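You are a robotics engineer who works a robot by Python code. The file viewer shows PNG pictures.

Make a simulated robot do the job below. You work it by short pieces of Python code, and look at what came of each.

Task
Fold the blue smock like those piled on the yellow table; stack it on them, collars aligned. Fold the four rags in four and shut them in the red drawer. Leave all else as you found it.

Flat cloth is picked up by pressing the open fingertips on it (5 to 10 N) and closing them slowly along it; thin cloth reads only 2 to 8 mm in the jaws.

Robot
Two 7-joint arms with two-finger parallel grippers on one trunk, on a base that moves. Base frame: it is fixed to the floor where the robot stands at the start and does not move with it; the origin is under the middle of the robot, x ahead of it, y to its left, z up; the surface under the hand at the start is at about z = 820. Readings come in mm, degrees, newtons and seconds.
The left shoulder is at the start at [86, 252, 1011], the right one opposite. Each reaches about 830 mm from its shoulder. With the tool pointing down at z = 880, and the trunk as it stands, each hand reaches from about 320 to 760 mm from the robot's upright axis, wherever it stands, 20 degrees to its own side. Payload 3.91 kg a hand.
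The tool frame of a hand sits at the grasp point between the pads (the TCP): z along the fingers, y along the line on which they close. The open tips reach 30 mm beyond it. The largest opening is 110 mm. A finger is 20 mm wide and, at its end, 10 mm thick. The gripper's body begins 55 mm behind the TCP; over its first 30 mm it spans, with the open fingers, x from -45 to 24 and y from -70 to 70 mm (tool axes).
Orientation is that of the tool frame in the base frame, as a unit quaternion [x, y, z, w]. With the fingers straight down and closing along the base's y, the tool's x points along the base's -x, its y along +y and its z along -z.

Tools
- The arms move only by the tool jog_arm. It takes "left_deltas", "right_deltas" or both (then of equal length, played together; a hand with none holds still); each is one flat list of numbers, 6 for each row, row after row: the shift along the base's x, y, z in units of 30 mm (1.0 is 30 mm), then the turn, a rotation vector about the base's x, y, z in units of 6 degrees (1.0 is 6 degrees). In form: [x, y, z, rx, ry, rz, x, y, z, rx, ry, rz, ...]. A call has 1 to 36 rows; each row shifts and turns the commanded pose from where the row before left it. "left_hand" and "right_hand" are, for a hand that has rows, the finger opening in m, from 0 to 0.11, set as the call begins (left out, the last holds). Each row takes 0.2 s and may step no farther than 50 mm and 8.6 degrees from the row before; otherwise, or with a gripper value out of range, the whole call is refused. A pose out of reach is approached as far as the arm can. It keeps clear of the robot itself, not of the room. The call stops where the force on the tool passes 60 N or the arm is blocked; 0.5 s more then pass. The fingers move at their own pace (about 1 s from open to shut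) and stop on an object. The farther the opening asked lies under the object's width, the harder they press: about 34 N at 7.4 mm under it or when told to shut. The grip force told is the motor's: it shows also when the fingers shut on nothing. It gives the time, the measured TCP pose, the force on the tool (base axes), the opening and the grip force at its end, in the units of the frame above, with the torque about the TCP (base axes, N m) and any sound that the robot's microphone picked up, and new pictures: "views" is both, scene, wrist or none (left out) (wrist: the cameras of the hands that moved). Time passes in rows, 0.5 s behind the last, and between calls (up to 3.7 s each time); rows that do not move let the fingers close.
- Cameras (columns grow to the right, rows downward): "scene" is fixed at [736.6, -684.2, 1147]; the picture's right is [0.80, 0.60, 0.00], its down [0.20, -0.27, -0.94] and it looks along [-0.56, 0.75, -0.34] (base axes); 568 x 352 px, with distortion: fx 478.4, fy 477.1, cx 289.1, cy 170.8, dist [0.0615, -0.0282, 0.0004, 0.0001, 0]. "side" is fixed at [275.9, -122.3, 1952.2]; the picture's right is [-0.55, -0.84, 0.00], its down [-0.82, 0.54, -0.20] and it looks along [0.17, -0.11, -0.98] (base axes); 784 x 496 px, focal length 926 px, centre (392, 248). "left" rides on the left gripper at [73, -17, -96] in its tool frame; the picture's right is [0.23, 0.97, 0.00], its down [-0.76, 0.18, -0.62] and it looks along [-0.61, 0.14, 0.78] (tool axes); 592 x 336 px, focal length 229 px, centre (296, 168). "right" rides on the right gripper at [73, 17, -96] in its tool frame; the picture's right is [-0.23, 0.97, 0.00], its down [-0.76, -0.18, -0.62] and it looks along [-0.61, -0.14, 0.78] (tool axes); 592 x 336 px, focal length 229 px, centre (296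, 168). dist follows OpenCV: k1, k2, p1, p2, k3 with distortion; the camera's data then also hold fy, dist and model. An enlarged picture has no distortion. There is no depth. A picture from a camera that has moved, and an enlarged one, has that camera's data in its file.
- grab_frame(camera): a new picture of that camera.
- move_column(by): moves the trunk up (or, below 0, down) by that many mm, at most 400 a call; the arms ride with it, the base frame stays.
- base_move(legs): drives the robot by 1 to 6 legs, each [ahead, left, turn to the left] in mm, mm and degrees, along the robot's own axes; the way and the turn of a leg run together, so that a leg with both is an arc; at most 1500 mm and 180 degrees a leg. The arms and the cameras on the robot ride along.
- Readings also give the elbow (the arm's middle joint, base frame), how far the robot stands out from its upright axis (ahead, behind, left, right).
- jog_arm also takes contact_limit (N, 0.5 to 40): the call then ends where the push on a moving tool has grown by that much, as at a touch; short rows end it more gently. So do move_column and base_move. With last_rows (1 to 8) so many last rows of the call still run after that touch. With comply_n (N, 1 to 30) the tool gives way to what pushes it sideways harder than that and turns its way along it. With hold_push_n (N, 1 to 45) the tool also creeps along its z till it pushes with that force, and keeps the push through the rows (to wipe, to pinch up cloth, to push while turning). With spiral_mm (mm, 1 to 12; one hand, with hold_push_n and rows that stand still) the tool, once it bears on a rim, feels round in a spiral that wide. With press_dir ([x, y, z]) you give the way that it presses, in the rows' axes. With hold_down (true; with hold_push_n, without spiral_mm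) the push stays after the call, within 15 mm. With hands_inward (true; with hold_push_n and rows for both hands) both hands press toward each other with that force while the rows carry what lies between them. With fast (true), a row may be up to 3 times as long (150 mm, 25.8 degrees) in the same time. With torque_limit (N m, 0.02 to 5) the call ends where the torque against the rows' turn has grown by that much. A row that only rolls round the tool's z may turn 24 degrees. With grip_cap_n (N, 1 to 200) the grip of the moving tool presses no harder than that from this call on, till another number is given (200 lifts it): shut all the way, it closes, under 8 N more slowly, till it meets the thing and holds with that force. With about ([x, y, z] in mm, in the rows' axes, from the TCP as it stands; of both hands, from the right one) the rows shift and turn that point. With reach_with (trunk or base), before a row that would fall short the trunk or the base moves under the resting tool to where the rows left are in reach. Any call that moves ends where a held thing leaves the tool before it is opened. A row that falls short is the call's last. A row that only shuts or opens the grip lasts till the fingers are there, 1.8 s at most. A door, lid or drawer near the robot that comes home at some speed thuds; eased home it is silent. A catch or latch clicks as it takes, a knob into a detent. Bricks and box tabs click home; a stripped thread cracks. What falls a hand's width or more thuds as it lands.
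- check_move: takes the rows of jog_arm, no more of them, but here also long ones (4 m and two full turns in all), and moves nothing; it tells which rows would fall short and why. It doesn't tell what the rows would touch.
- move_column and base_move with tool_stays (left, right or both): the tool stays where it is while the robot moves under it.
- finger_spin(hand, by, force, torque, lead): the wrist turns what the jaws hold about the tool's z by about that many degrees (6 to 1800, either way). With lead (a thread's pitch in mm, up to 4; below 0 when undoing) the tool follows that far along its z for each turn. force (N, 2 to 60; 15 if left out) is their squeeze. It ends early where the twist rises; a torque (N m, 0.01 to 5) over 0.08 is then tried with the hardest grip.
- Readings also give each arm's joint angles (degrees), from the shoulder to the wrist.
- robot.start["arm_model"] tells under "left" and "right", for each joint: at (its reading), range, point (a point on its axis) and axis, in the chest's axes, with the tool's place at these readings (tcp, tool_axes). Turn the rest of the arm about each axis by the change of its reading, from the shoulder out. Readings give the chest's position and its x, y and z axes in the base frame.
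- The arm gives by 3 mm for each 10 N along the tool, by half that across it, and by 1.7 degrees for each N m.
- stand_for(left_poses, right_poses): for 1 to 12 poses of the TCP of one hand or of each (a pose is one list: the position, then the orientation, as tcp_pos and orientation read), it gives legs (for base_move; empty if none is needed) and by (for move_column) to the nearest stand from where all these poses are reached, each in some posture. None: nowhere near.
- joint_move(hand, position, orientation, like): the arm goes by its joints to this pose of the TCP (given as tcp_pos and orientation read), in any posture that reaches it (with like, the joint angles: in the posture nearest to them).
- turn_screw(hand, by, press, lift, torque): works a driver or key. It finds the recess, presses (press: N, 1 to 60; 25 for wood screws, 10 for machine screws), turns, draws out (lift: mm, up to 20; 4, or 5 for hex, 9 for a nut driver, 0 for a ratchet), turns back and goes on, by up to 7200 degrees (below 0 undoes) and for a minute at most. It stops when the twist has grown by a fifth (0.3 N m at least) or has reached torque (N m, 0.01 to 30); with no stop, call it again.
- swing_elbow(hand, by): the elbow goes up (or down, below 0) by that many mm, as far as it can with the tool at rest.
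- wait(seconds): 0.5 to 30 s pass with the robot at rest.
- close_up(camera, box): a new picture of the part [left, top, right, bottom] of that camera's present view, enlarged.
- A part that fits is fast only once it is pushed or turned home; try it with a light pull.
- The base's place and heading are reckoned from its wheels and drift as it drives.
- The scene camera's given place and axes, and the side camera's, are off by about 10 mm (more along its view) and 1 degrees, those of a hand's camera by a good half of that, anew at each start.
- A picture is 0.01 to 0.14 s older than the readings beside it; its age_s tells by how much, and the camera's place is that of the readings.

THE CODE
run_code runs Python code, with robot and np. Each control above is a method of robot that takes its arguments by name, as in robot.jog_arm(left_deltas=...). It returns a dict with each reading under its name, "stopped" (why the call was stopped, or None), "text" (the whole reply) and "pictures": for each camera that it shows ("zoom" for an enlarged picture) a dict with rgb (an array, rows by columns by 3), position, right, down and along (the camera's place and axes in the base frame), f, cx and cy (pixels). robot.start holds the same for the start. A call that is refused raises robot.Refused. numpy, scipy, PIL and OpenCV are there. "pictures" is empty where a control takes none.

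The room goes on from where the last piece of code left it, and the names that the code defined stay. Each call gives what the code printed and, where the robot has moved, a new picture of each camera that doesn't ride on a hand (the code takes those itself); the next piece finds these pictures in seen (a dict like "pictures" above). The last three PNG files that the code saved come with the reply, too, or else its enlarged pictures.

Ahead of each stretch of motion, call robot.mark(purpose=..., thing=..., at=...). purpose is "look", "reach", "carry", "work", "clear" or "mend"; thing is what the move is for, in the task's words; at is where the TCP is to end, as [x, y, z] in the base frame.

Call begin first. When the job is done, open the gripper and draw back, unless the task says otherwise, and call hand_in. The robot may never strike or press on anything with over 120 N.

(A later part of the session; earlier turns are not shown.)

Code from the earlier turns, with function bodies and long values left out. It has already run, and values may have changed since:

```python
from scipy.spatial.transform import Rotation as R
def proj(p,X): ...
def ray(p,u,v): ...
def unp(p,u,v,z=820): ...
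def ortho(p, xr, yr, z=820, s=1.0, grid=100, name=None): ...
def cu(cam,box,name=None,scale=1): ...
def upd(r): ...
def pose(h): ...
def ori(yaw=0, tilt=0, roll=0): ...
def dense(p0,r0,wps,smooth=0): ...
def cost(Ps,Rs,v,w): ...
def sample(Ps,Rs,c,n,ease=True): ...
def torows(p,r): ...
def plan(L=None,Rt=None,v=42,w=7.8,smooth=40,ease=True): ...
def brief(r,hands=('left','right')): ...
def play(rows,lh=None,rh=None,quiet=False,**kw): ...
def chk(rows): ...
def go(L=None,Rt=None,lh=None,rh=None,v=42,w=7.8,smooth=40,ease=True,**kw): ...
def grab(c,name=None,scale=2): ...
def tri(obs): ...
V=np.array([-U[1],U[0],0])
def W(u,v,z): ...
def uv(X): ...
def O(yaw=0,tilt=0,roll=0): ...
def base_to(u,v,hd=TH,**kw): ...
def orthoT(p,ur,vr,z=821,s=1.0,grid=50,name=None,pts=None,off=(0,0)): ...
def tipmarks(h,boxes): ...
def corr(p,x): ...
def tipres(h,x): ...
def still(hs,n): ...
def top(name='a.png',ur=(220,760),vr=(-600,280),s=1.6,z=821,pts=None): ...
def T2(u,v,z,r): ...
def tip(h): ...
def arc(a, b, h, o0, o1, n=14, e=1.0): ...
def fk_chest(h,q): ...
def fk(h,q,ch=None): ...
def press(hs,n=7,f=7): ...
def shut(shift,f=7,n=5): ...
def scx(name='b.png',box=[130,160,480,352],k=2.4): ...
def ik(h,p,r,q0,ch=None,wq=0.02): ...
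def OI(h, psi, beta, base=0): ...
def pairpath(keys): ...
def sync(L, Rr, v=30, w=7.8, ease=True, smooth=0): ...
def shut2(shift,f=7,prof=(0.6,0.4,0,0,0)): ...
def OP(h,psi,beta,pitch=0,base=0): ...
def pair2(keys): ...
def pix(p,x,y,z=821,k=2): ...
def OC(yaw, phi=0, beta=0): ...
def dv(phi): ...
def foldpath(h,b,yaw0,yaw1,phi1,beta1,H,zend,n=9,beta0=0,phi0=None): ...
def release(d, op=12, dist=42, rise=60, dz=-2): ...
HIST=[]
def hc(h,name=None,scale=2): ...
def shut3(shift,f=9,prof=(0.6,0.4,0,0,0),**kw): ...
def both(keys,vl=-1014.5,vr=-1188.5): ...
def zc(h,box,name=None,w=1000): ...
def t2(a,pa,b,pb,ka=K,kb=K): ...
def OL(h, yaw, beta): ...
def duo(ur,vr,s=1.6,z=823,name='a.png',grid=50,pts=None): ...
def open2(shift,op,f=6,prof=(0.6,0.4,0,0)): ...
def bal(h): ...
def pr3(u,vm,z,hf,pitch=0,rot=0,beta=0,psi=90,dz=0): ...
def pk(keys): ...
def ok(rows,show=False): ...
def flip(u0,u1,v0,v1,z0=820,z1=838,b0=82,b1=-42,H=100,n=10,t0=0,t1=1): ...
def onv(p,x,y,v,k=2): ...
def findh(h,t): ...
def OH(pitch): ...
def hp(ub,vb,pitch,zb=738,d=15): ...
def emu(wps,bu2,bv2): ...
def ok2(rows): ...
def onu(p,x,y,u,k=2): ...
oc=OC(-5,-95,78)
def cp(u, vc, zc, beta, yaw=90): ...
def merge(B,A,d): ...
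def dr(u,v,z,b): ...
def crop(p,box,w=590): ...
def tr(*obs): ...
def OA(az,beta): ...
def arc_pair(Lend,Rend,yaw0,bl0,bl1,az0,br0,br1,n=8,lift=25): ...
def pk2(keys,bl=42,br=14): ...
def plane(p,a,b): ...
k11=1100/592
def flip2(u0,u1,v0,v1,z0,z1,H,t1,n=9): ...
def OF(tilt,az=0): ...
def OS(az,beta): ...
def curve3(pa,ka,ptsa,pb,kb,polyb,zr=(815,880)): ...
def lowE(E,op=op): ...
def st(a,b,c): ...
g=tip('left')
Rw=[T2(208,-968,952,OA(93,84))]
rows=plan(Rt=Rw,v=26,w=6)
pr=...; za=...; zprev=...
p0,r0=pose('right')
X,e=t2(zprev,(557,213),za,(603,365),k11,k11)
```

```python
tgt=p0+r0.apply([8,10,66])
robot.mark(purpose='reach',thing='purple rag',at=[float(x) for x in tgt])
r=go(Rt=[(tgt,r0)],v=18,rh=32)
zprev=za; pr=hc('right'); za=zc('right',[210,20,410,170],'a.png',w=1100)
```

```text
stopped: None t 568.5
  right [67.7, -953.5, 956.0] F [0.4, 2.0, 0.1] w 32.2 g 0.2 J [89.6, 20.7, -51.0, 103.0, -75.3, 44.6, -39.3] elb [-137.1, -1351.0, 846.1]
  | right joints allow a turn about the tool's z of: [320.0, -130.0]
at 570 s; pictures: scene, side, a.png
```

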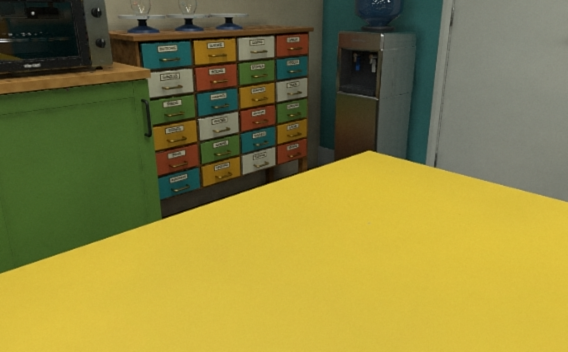

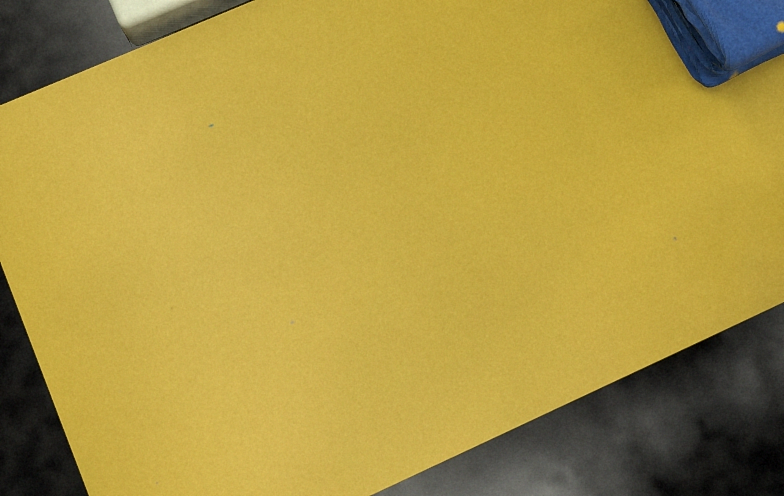

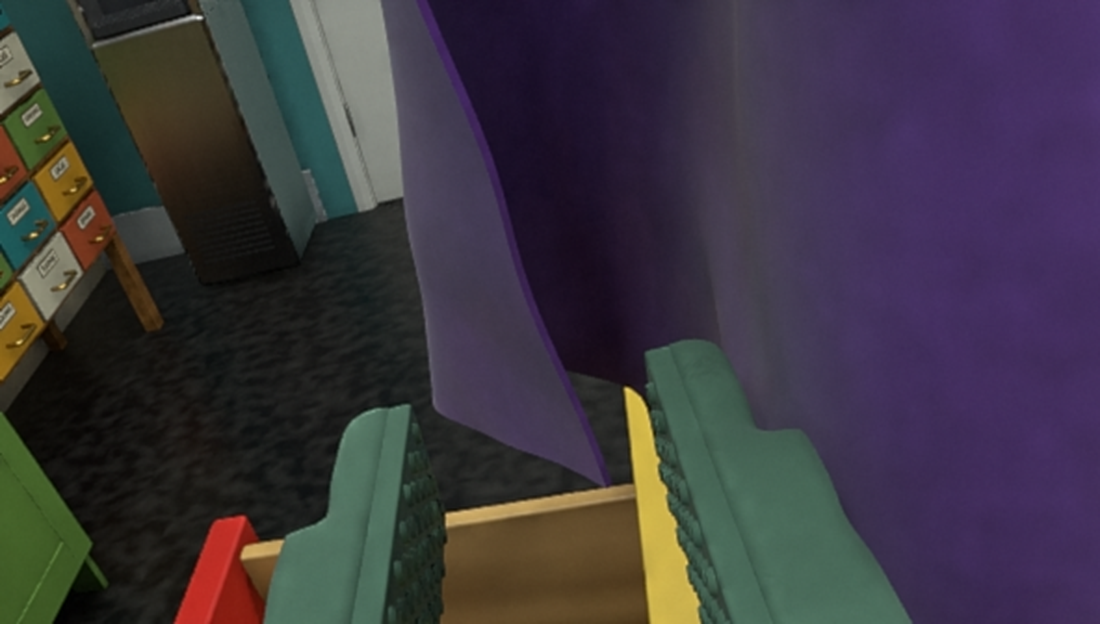

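```python
p0,r0=pose('right')
X,e=t2(zprev,(603,365),za,(608,487),k11,k11); print(X,e,(r0.inv().apply(W(*X)-p0)-[0,0,30]).round(1),np.linalg.norm(X-g).round())
```

```text
[ 221.2 -894.8  936.2] 3.1 [-15.9   7.    8. ] 230.0
at 570 s; pictures: none, as the robot has not moved
```

```python
Hs=[x[2] for x in HIST if x[0]=='right'][-3:]
obs=[(Hs[0],602.3,103.5),(Hs[1],644.5,175),(za,608/k11*2,487/k11*2)]
for o in (obs,[obs[0],obs[2]],obs[1:],obs[:2]):
    X,e=tr(*o); print(X,e,(r0.inv().apply(W(*X)-p0)-[0,0,30]).round(1),np.linalg.norm(X-g).round())
for d_ in (10,0,-10,-20):
    # point of the present ray at that depth
    o=r0.inv().apply(za['position']-p0); dd=r0.inv().apply(ray(za,608/k11,487/k11)); t=(30+d_-o[2])/dd[2]; P=o+t*dd; Xw=uv(p0+r0.apply(P)); print(d_,P.round(1),Xw.round(1),np.linalg.norm(Xw-g).round())
z3=zc('right',[210,20,410,170],'a.png',w=1100)
```

```text
[ 222.1 -898.5  937.5] [2.9, 3.0, 1.3] [-15.    7.7   4.1] 229.0
[ 223.9 -894.5  934.6] [1.5, 1.5] [-17.5   9.7   8.3] 232.0
[ 221.  -895.7  936.9] [1.8, 1.8] [-15.3   6.7   7. ] 230.0
[ 220.4 -915.1  944.4] [2.3, 2.3] [ -9.9   5.1 -13. ] 223.0
10 [-17.5   8.5  40. ] [ 222.6 -892.9  934.4] 232.0
0 [-11.2   8.5  30. ] [ 223.1 -902.1  941.7] 225.0
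-10 [-5.   8.5 20. ] [ 223.6 -911.4  948.9] 218.0
-20 [ 1.2  8.5 10. ] [ 224.  -920.7  956.2] 211.0
Traceback (most recent call last):
  File "code230", line 8, in <module>
    z3=zc('right',[210,20,410,170],'a.png',w=1100)
  File "code79", line 5, in zc
    full=corr(grab(h),CAL[h]); raw=grab(h)
              ~~~~^^^
  File "code5", line 75, in grab
    p=robot.grab_frame(camera=c)['pictures'][c]; P[c]=p
                                                 ~^^^
IndexError: only integers, slices (`:`), ellipsis (`...`), numpy.newaxis (`None`) and integer or boolean arrays are valid indices
at 570 s; pictures: 1092_zoom.png
```

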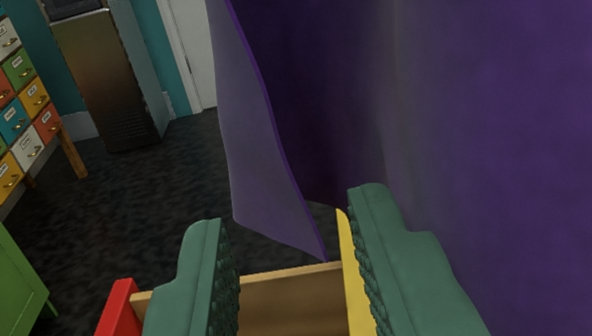

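```python
P={}
tgt=p0+r0.apply([-5,3,21])
r=go(Rt=[(tgt,r0)],v=12,quiet=True)
zprev=za; pr=hc('right'); za=zc('right',[210,20,410,170],'a.png',w=1100); print(tip('right'))
```

```text
[ 216.34 -880.63  945.13]
at 573 s; pictures: scene, side, a.png
```

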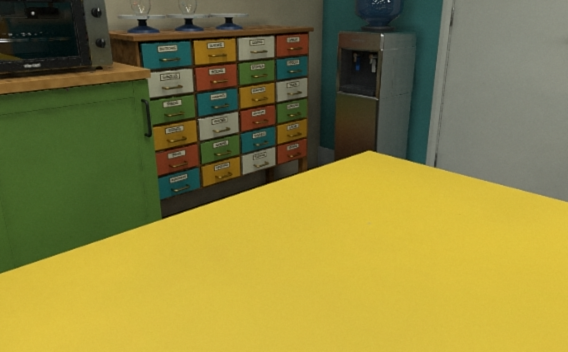

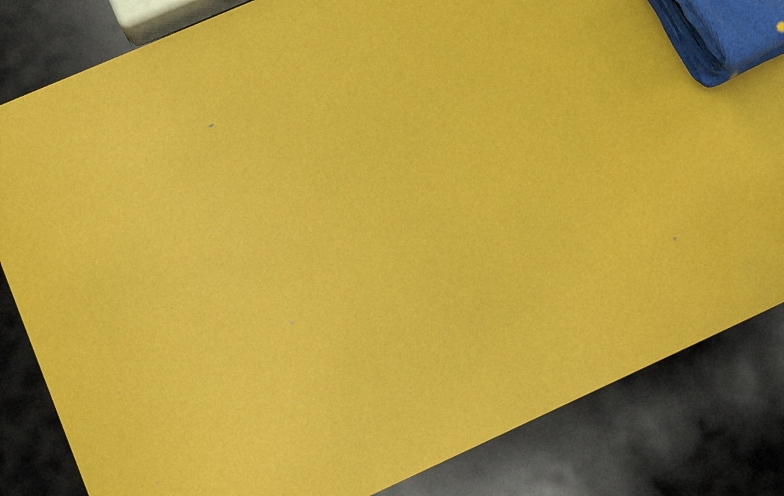

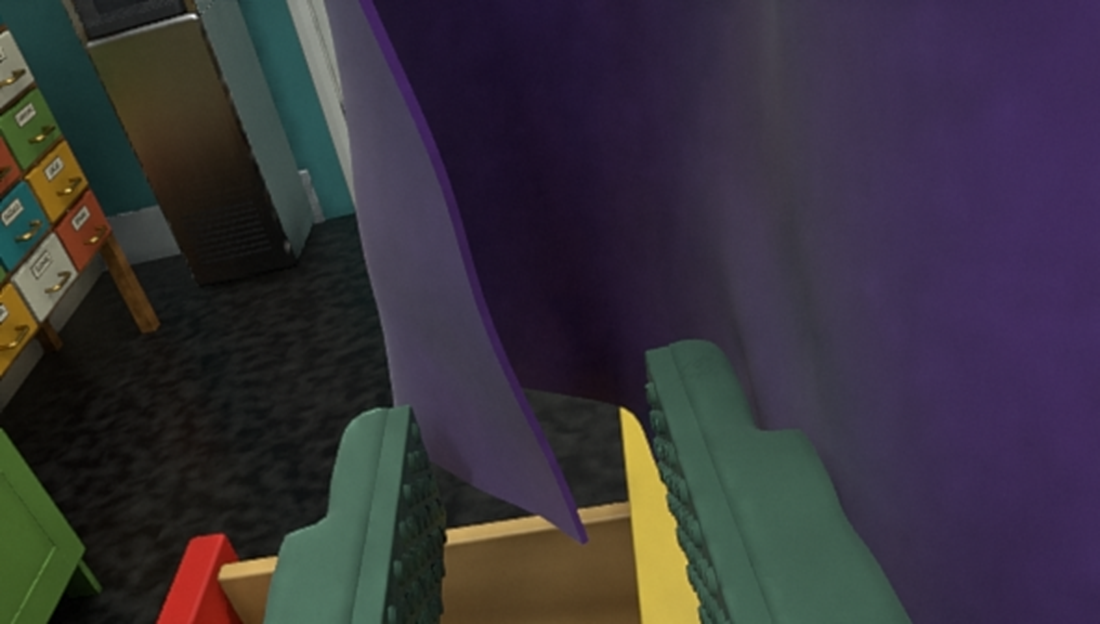

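```python
p0,r0=pose('right')
X,e=t2(zprev,(608,487),za,(585,542),k11,k11); print(X,e,(r0.inv().apply(W(*X)-p0)-[0,0,30]).round(1))
r=play(still(['right'],1),rh=0); pr=hc('right'); za=zc('right',[210,20,410,170],'a.png',w=1100); print(tip('right'),np.linalg.norm(tip('right')-tip('left')))
for d_ in (0,10,20): print(d_,(proj(za,p0+r0.apply([10,0,30-d_]))*k11).round())
```

```text
[ 222.7 -901.9  941.9] 0.9 [ -5.5   5.2 -21.1]
stopped: None t 574.2
  right [73.0, -933.1, 948.6] F [0.3, 2.5, 0.0] w 1.9 g 33.9 J [90.5, 18.2, -53.5, 100.6, -76.2, 42.7, -39.9] elb [-130.1, -1338.0, 847.1]
  | right joints allow a turn about the tool's z of: [320.0, -130.0]
[ 216.5  -880.4   945.43] 222.46918744587396
0 [519. 375.]
10 [521. 408.]
20 [523. 445.]
at 575 s; pictures: scene, side, a.png
```

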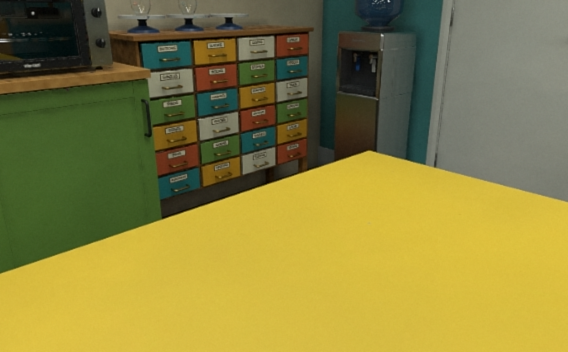

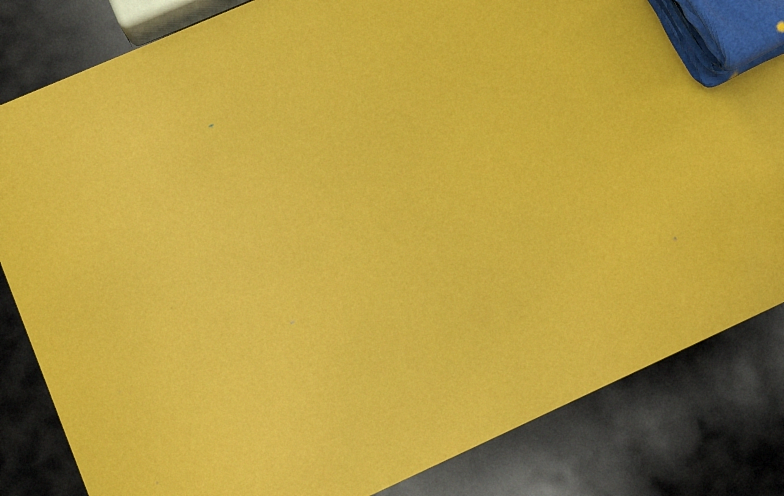

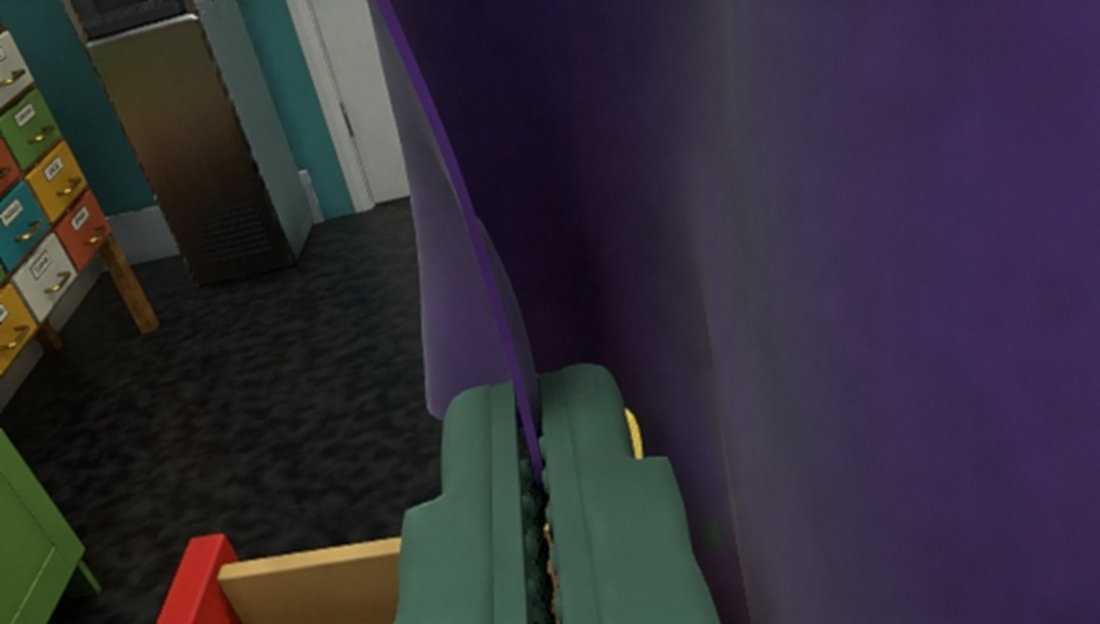

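```python
from scipy.spatial.transform import Slerp
def arc2(Lend,Rend,rots,az0,br0,br1,n=10):
    l0=tip('left'); d0=tip('right')-l0; d1=np.array(Rend,float)-Lend
    n0,n1=np.linalg.norm(d0),np.linalg.norm(d1); om=np.arccos(d0@d1/n0/n1)
    sl=Slerp(np.linspace(0,1,len(rots)),R.concatenate(rots)); L=[];Rr=[]
    for s in np.linspace(0,1,n+1)[1:]:
        l=l0+(np.array(Lend)-l0)*s**1.6
        d=(np.sin((1-s)*om)*d0/n0+np.sin(s*om)*d1/n1)/np.sin(om)*(n0+(n1-n0)*s-10*np.sin(np.pi*s))
        L.append(T2(*l,sl(s))); Rr.append(T2(*(l+d),OA(az0+(90-az0)*min(1,s*1.5),br0+(br1-br0)*s)))
    return L,Rr
for bl in (15,22,30):
    L,Rr=arc2((170,-1040,1082),(170,-1258,1082),[pose('left')[1],OC(35,125,36),OC(90,90,bl)],93,84,10)
    rows=sync(L,Rr,v=30,w=7); print(bl,len(rows['left']),ok2(rows))
```

```text
15 20 left hand would fall short: row 13, 14, 15, 16, 17, 18, 19, 20 (row 13: the arm would meet the robot's body; short by 10.0 mm and 6.0 degrees; another posture of the arm 
22 20 left hand would fall short: row 13, 14, 15, 16, 17, 18, 19, 20 (row 13: the arm would meet the robot's body; short by 6.0 mm and 3.0 degrees; another posture of the arm r
30 21 OK
at 575 s; pictures: scene, side
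```

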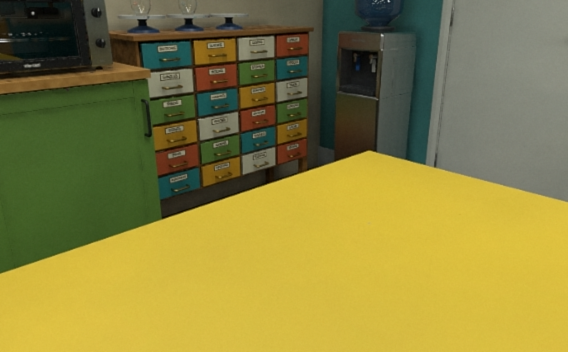

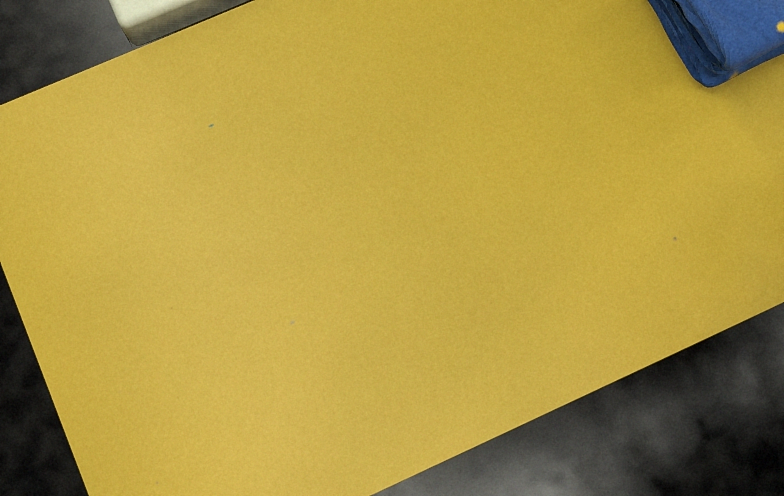

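```python
L,Rr=arc2((170,-1040,1084),(170,-1258,1074),[pose('left')[1],OC(35,125,38),OC(90,90,31)],93,84,12)
rows=sync(L,Rr,v=30,w=7)
if ok(rows):
    robot.mark(purpose='work',thing='purple rag',at=[float(x) for x in Rr[-1][0]])
    r=play(rows); print(tip('left'),tip('right'))
pl=hc('left','a.png'); pr=hc('right','b.png')
```

```text
stopped: None t 579.9
  left [7.9, -1038.4, 1109.8] F [0.2, -0.5, 0.0] w 1.8 g 34.2 J [145.8, 22.1, -70.7, 94.7, -62.0, 83.1, -8.2] elb [-3.9, -665.0, 1136.8]
  right [-29.5, -1275.6, 1103.2] F [0.5, 0.8, -0.1] w 1.9 g 34.2 J [147.2, 51.0, -69.9, 99.4, -59.7, 113.0, -28.7] elb [-221.1, -1485.1, 1110.9]
  | left joints allow a turn about the tool's z of: [30.0, -190.0] | right joints allow a turn about the tool's z of: [210.0, -140.0]
[  170.33 -1039.88  1084.11] [  170.4  -1258.37  1073.83]
at 582 s; pictures: scene, side, a.png, b.png
```

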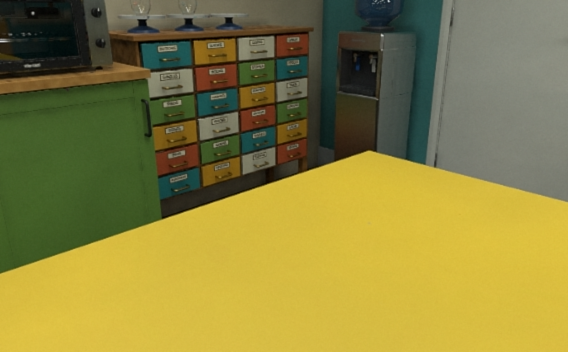

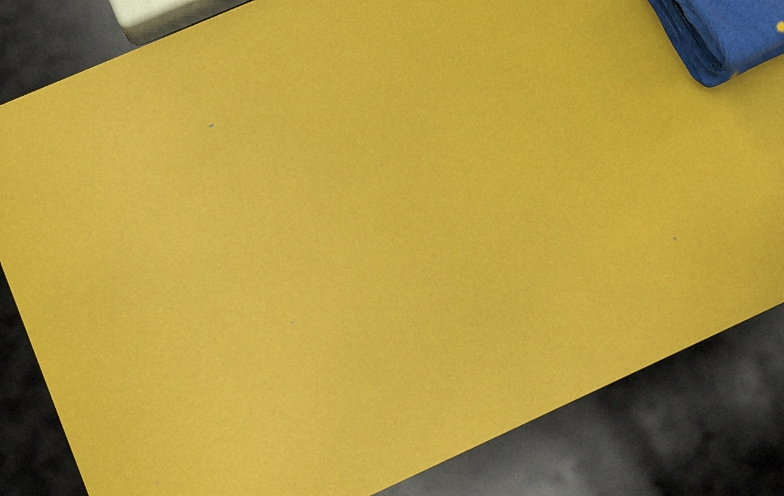

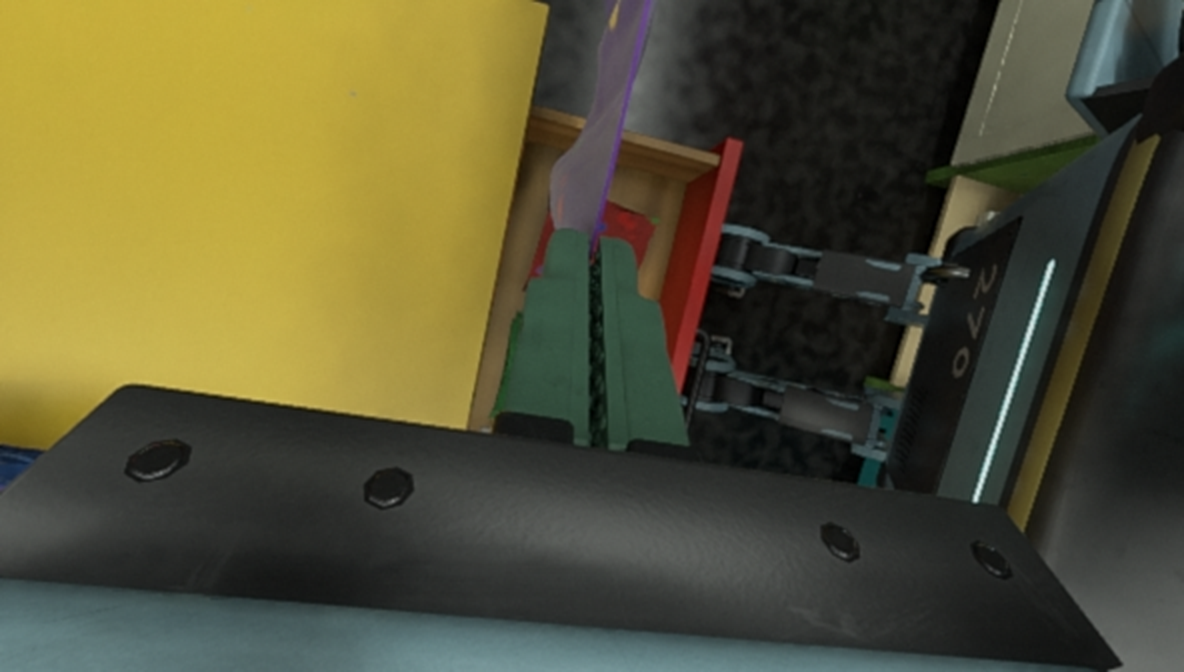

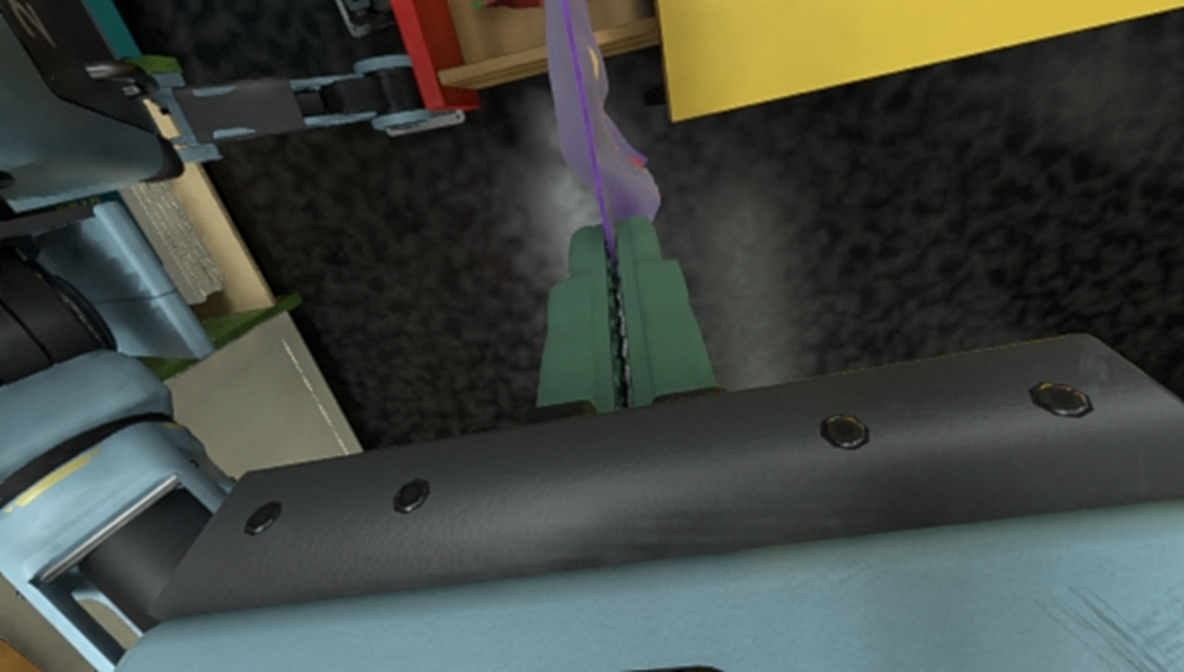

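```python
print('table corner',pix(pr,672,122,820),pix(pl,548,5,820))
for z in (835,846,856): print(z,pix(pr,648,160,z))
za=zc('right',[255,0,355,130],'a.png',w=900)
```

```text
table corner [  216.98 -1244.18] [  214.22 -1242.01]
835 [  193.78 -1265.1 ]
846 [  193.36 -1263.74]
856 [  192.98 -1262.5 ]
at 583 s; pictures: a.png
```

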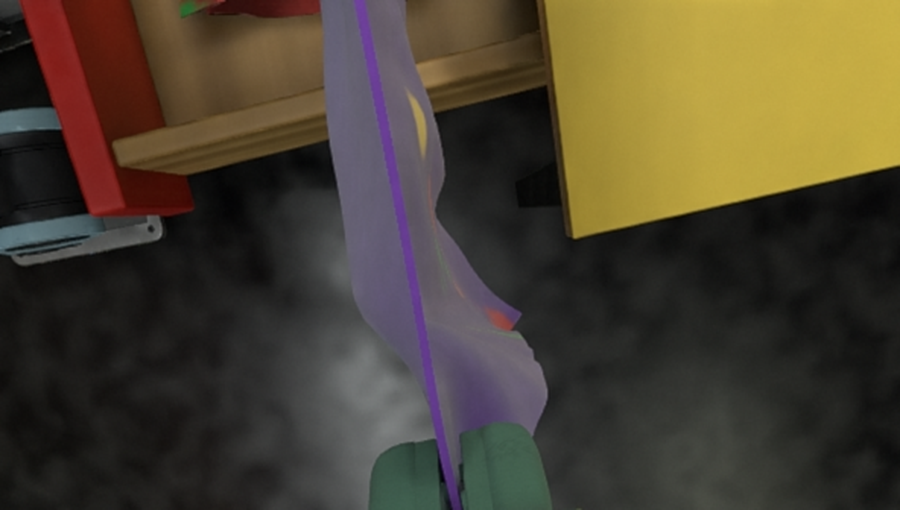

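```python
def pk3(keys,bl=30,br=12):
    L=[];Rr=[]
    for u,vm,z,hf,pitch,rot,dz in keys:
        c=np.array([u,vm]); d=dv(90+rot)*hf
        L.append(T2(*(c+d),z+dz,OP('left',90,bl,pitch,rot))); Rr.append(T2(*(c-d),z-dz,OP('right',-90,br,pitch,rot)))
    return L,Rr
vm=-1148
keys=[(172,vm,1040,109,0,0,5),(190,vm,1018,109,0,0,5),(250,vm,991,109,0,0,5),(322,vm,964,109,4,0,5),(394,vm,948,109,8,0,5)]
L,Rr=pk3(keys); rows=sync(L,Rr,v=22,w=6)
back=[(372,vm,930,109,18,0,4),(330,vm,906,109,28,0,3),(288,vm,874,109,36,-1.5,1),(260,vm,840,109,40,-3,0)]
L2,R2=pk3(keys+back); print(len(rows['left']),ok2(sync(L2,R2,v=30,w=6)))
if ok(rows):
    robot.mark(purpose='work',thing='purple rag',at=[float(x) for x in Rr[-1][0]])
    r=play(rows)
    pl=hc('left','a.png'); pr=hc('right','b.png'); print(tip('left'),tip('right'))
    duo((180,460),(-1320,-980),s=1.8,z=822,name='c.png')
```

```text
14 OK
stopped: None t 586.6
  left [225.5, -1072.8, 977.9] F [0.2, -0.4, 0.1] w 1.8 g 33.4 J [132.7, 7.7, -78.8, 51.8, -75.6, 78.0, -46.9] elb [17.0, -753.0, 1065.8]
  right [187.5, -1309.0, 972.2] F [-0.1, 0.6, -0.2] w 1.9 g 34.3 J [133.0, 33.5, -77.6, 62.3, -84.9, 95.1, -60.2] elb [-129.1, -1417.0, 1062.0]
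  | left joints allow a turn about the tool's z of: [120.0, -220.0] | right joints allow a turn about the tool's z of: [230.0, -110.0]
[  394.16 -1039.19   952.1 ] [  394.02 -1257.17   943.17]
at 587 s; pictures: scene, side, a.png, b.png, c.png
```

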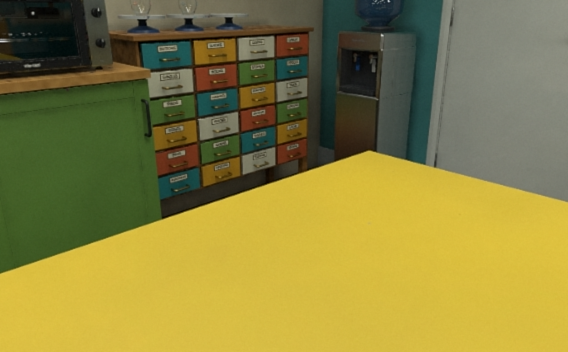

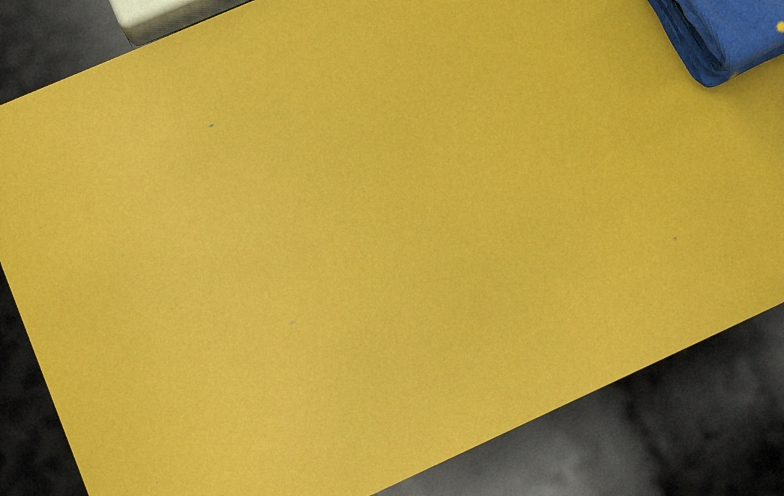

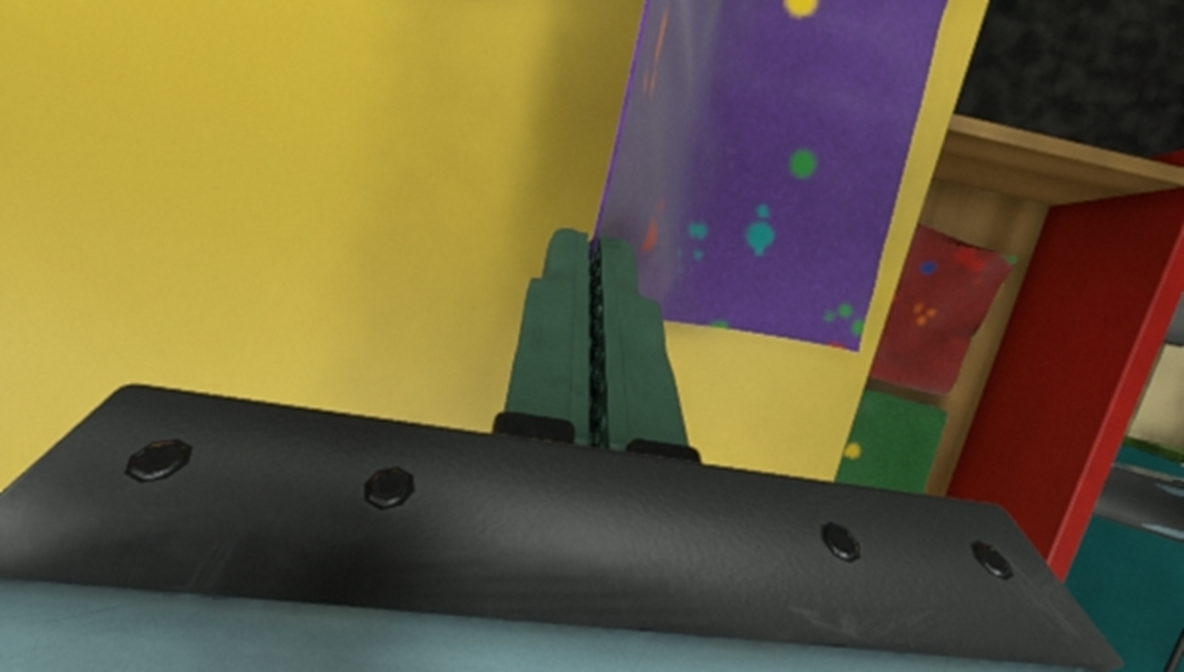

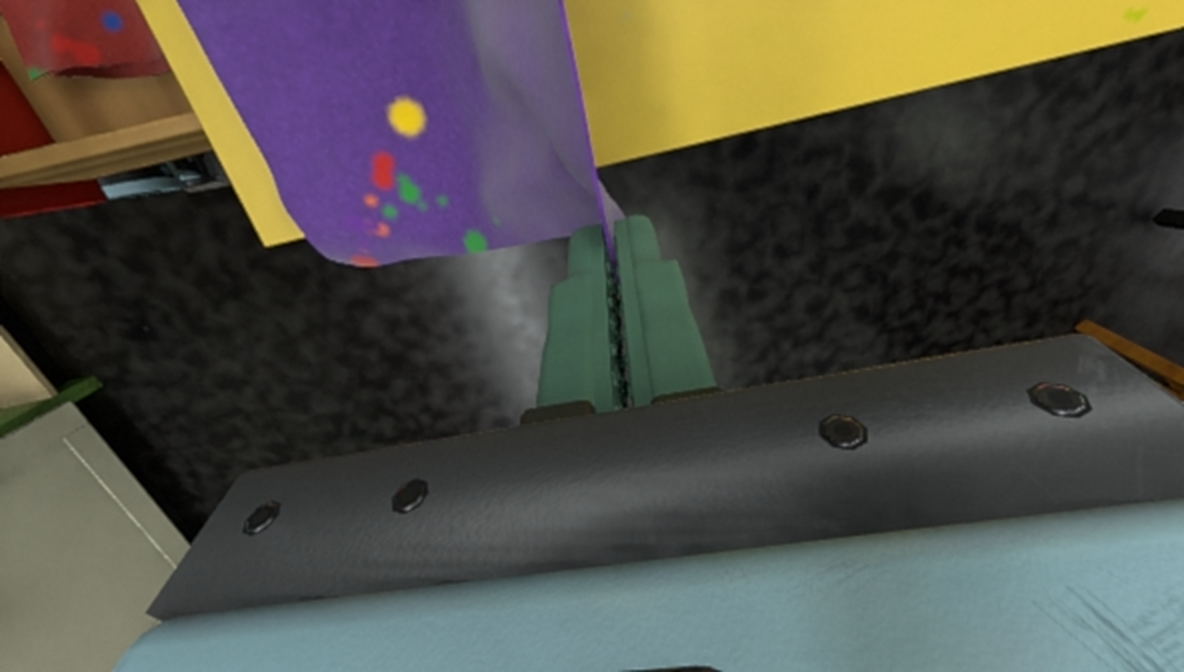

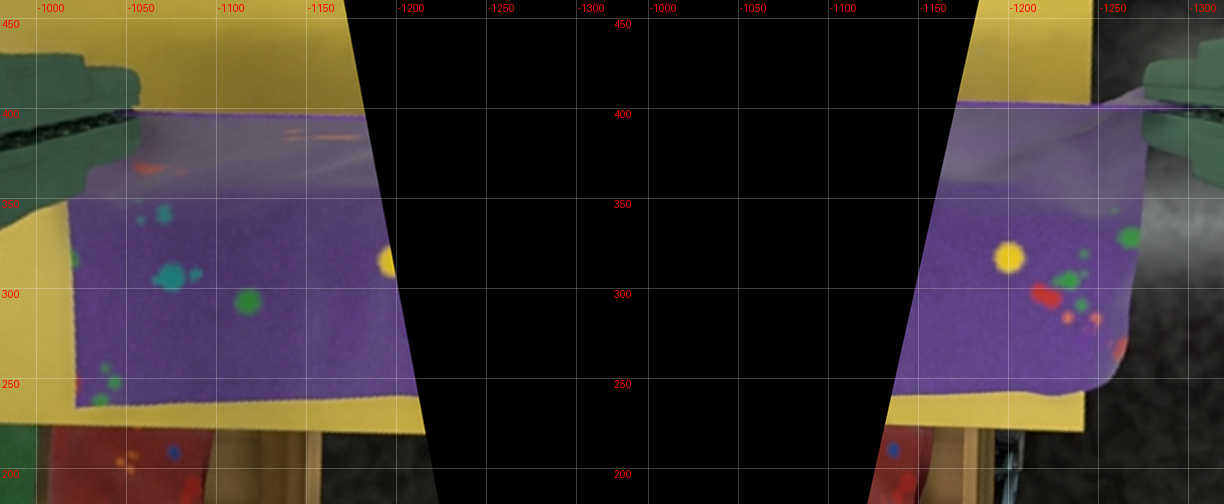

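```python
def pk4(keys,bl=30,br=12,rot=2):
    L=[];Rr=[]
    for ul,ur,zl,zr,pitch in keys:
        L.append(T2(ul,-1040,zl,OP('left',90,bl,pitch,rot))); Rr.append(T2(ur,-1257,zr,OP('right',-90,br,pitch,rot)))
    return L,Rr
back=[(366,370,934,925,18),(320,329,910,902,28),(275,290,876,871,36),(245,263,839,837,42)]
L,Rr=pk4(back); rows=sync(L,Rr,v=20,w=6)
if ok(rows):
    robot.mark(purpose='work',thing='purple rag',at=[float(x) for x in Rr[-1][0]])
    r=play(rows)
    pl=hc('left','a.png'); pr=hc('right','b.png'); print(tip('left'),tip('right'))
    duo((180,460),(-1320,-980),s=1.8,z=824,name='c.png')
```

```text
stopped: None t 589.9
  left [63.1, -1048.9, 859.3] F [-0.1, -0.6, -0.1] w 1.8 g 33.6 J [124.1, 28.0, -95.5, 123.2, -140.1, 61.7, 9.8] elb [14.0, -636.9, 1007.9]
  right [42.7, -1286.0, 858.7] F [-1.8, 1.6, -1.1] w 1.9 g 33.9 J [114.9, 69.5, -82.4, 131.0, -125.2, 60.0, -27.2] elb [-297.1, -1533.9, 994.0]
  | left joints allow a turn about the tool's z of: [250.0, -220.0] | right joints allow a turn about the tool's z of: [260.0, -150.0]
[  244.21 -1040.56   839.95] [  262.63 -1256.54   836.79]
at 590 s; pictures: scene, side, a.png, b.png, c.png
```

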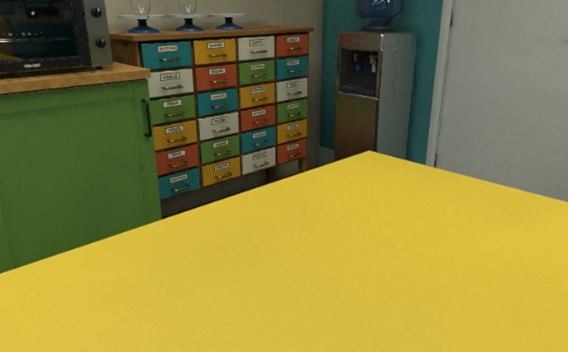

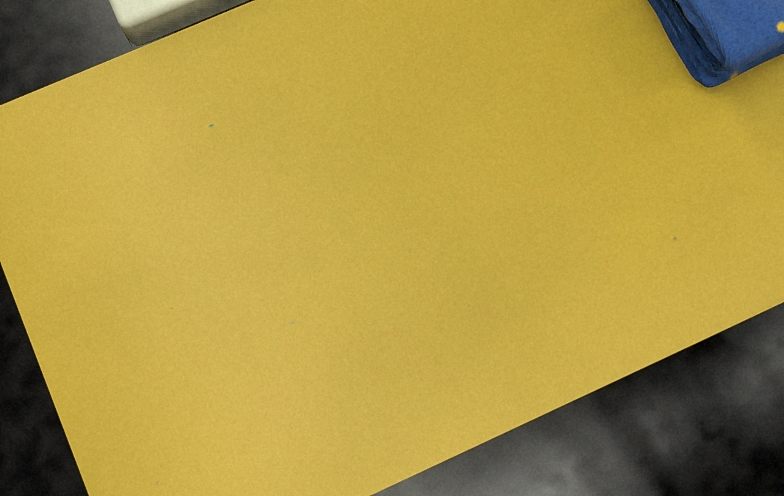

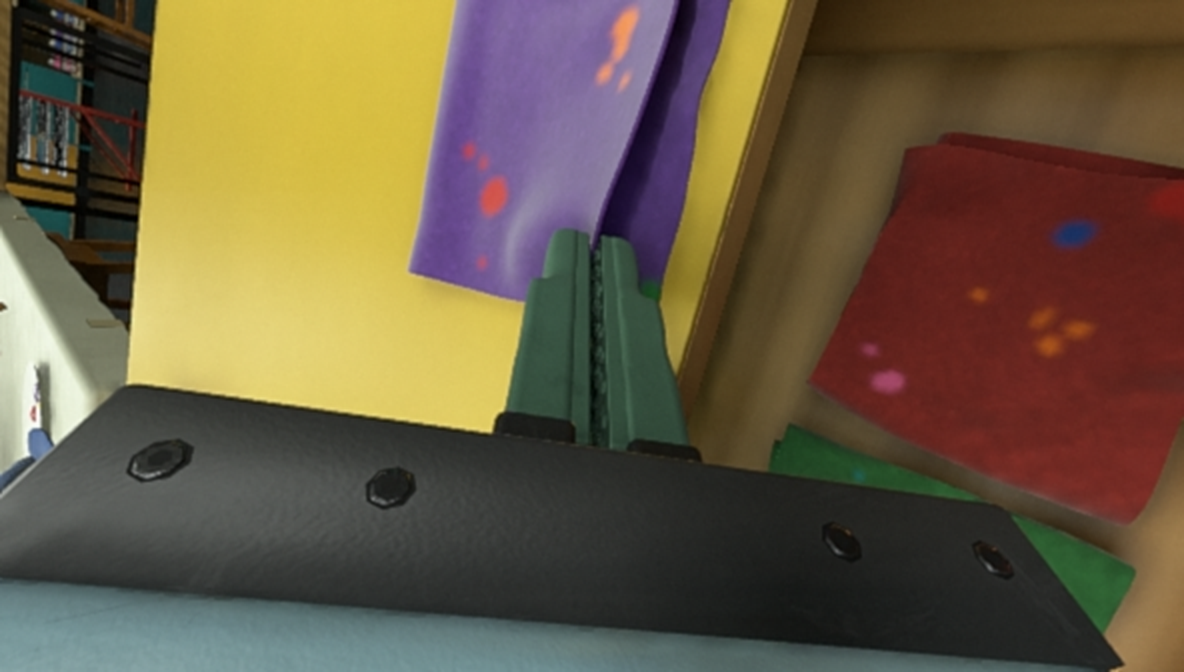

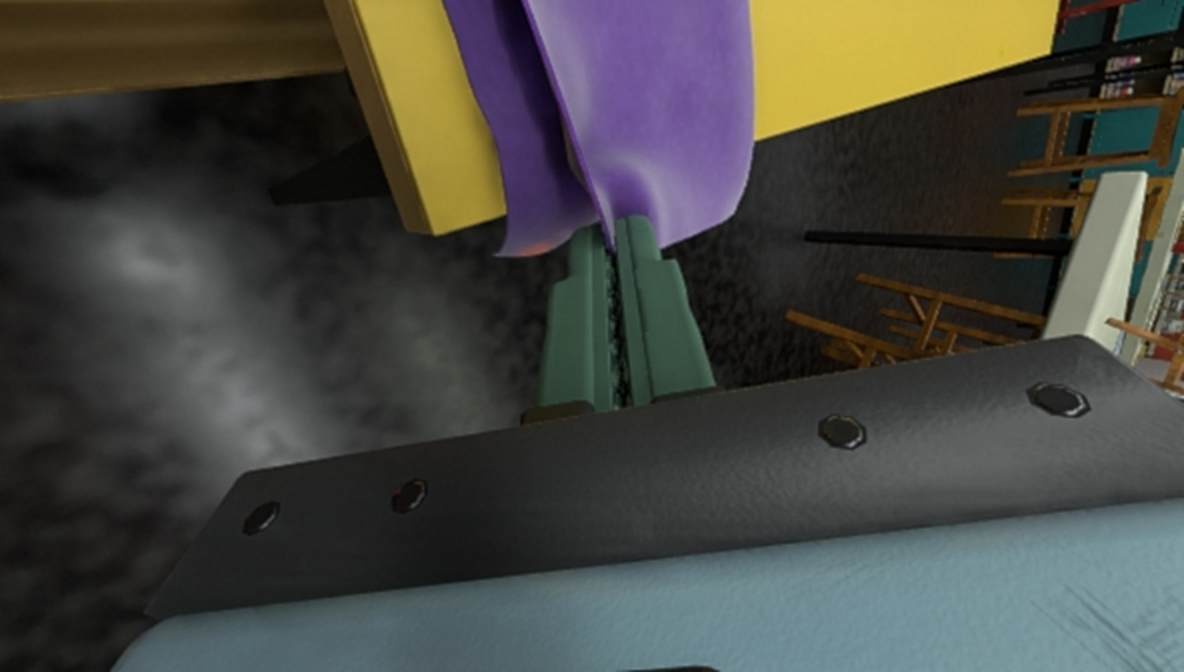

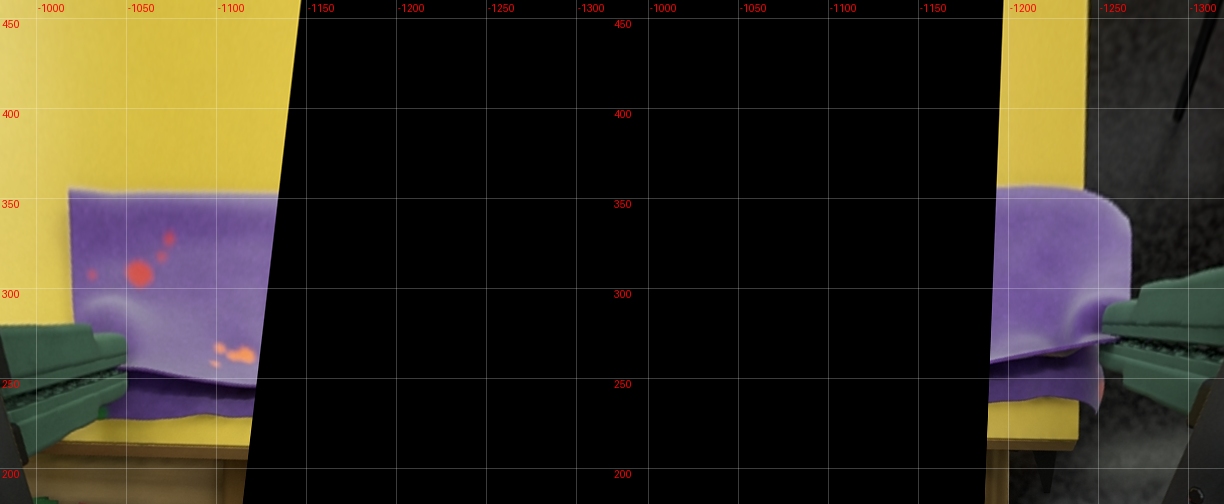

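```python
robot.mark(purpose='clear',thing='purple rag',at=[float(x) for x in W(295,-1345,826)])
rows={h:np.array([[0,0,.07,0,0,0],[0,0,.04,0,0,0]]) for h in('left','right')}
r=play(rows,lh=18,rh=24,quiet=True)
pL,rL=pose('left'); pR,rR=pose('right')
Lw=[(pL+rL.apply([0,0,-40]),rL),T2(215,-930,945,OP('left',90,50,12))]
Rw=[(pR+rR.apply([0,0,-40])-12*V,rR),T2(258,-1318,865,OC(-45,-120,55)),T2(288,-1318,822,oc)]
A=plan(L=Lw,v=28,w=7,smooth=15)['left']; B=plan(Rt=Rw,v=26,w=7.5,smooth=15)['right']
rows=merge(A,B,0); print(len(A),len(B))
if ok(rows):
    r=play({h:v[:3] for h,v in rows.items()},quiet=True)
    robot.mark(purpose='reach',thing='purple rag',at=[float(x) for x in Rw[-1][0]])
    r=play({h:v[3:] for h,v in rows.items()},rh=58,lh=50)
    pl=hc('left','a.png'); pr=hc('right','b.png'); print(tip('left'),tip('right'))
    orthoT(pl,(180,420),(-1260,-960),s=2.4,z=824,name='c.png')
```

```text
8 14
stopped: None t 595.7
  left [66.7, -929.7, 963.5] F [0.2, -0.2, 0.4] w 49.8 g 0.0 J [127.6, 54.0, -80.6, 116.9, -67.0, 50.9, -36.9] elb [-54.0, -502.0, 1029.0]
  right [71.2, -1375.6, 827.7] F [-0.1, 2.3, 0.0] w 57.8 g 0.1 J [71.6, 48.7, -22.5, 70.1, -49.7, 87.6, -172.4] elb [-272.1, -1479.3, 847.0]
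  | left joints allow a turn about the tool's z of: [140.0, -240.0] | right joints allow a turn about the tool's z of: [360.0, 0.0]
[ 215.36 -930.78  944.62] [  288.06 -1318.26   821.62]
at 596 s; pictures: scene, side, a.png, b.png, c.png
```

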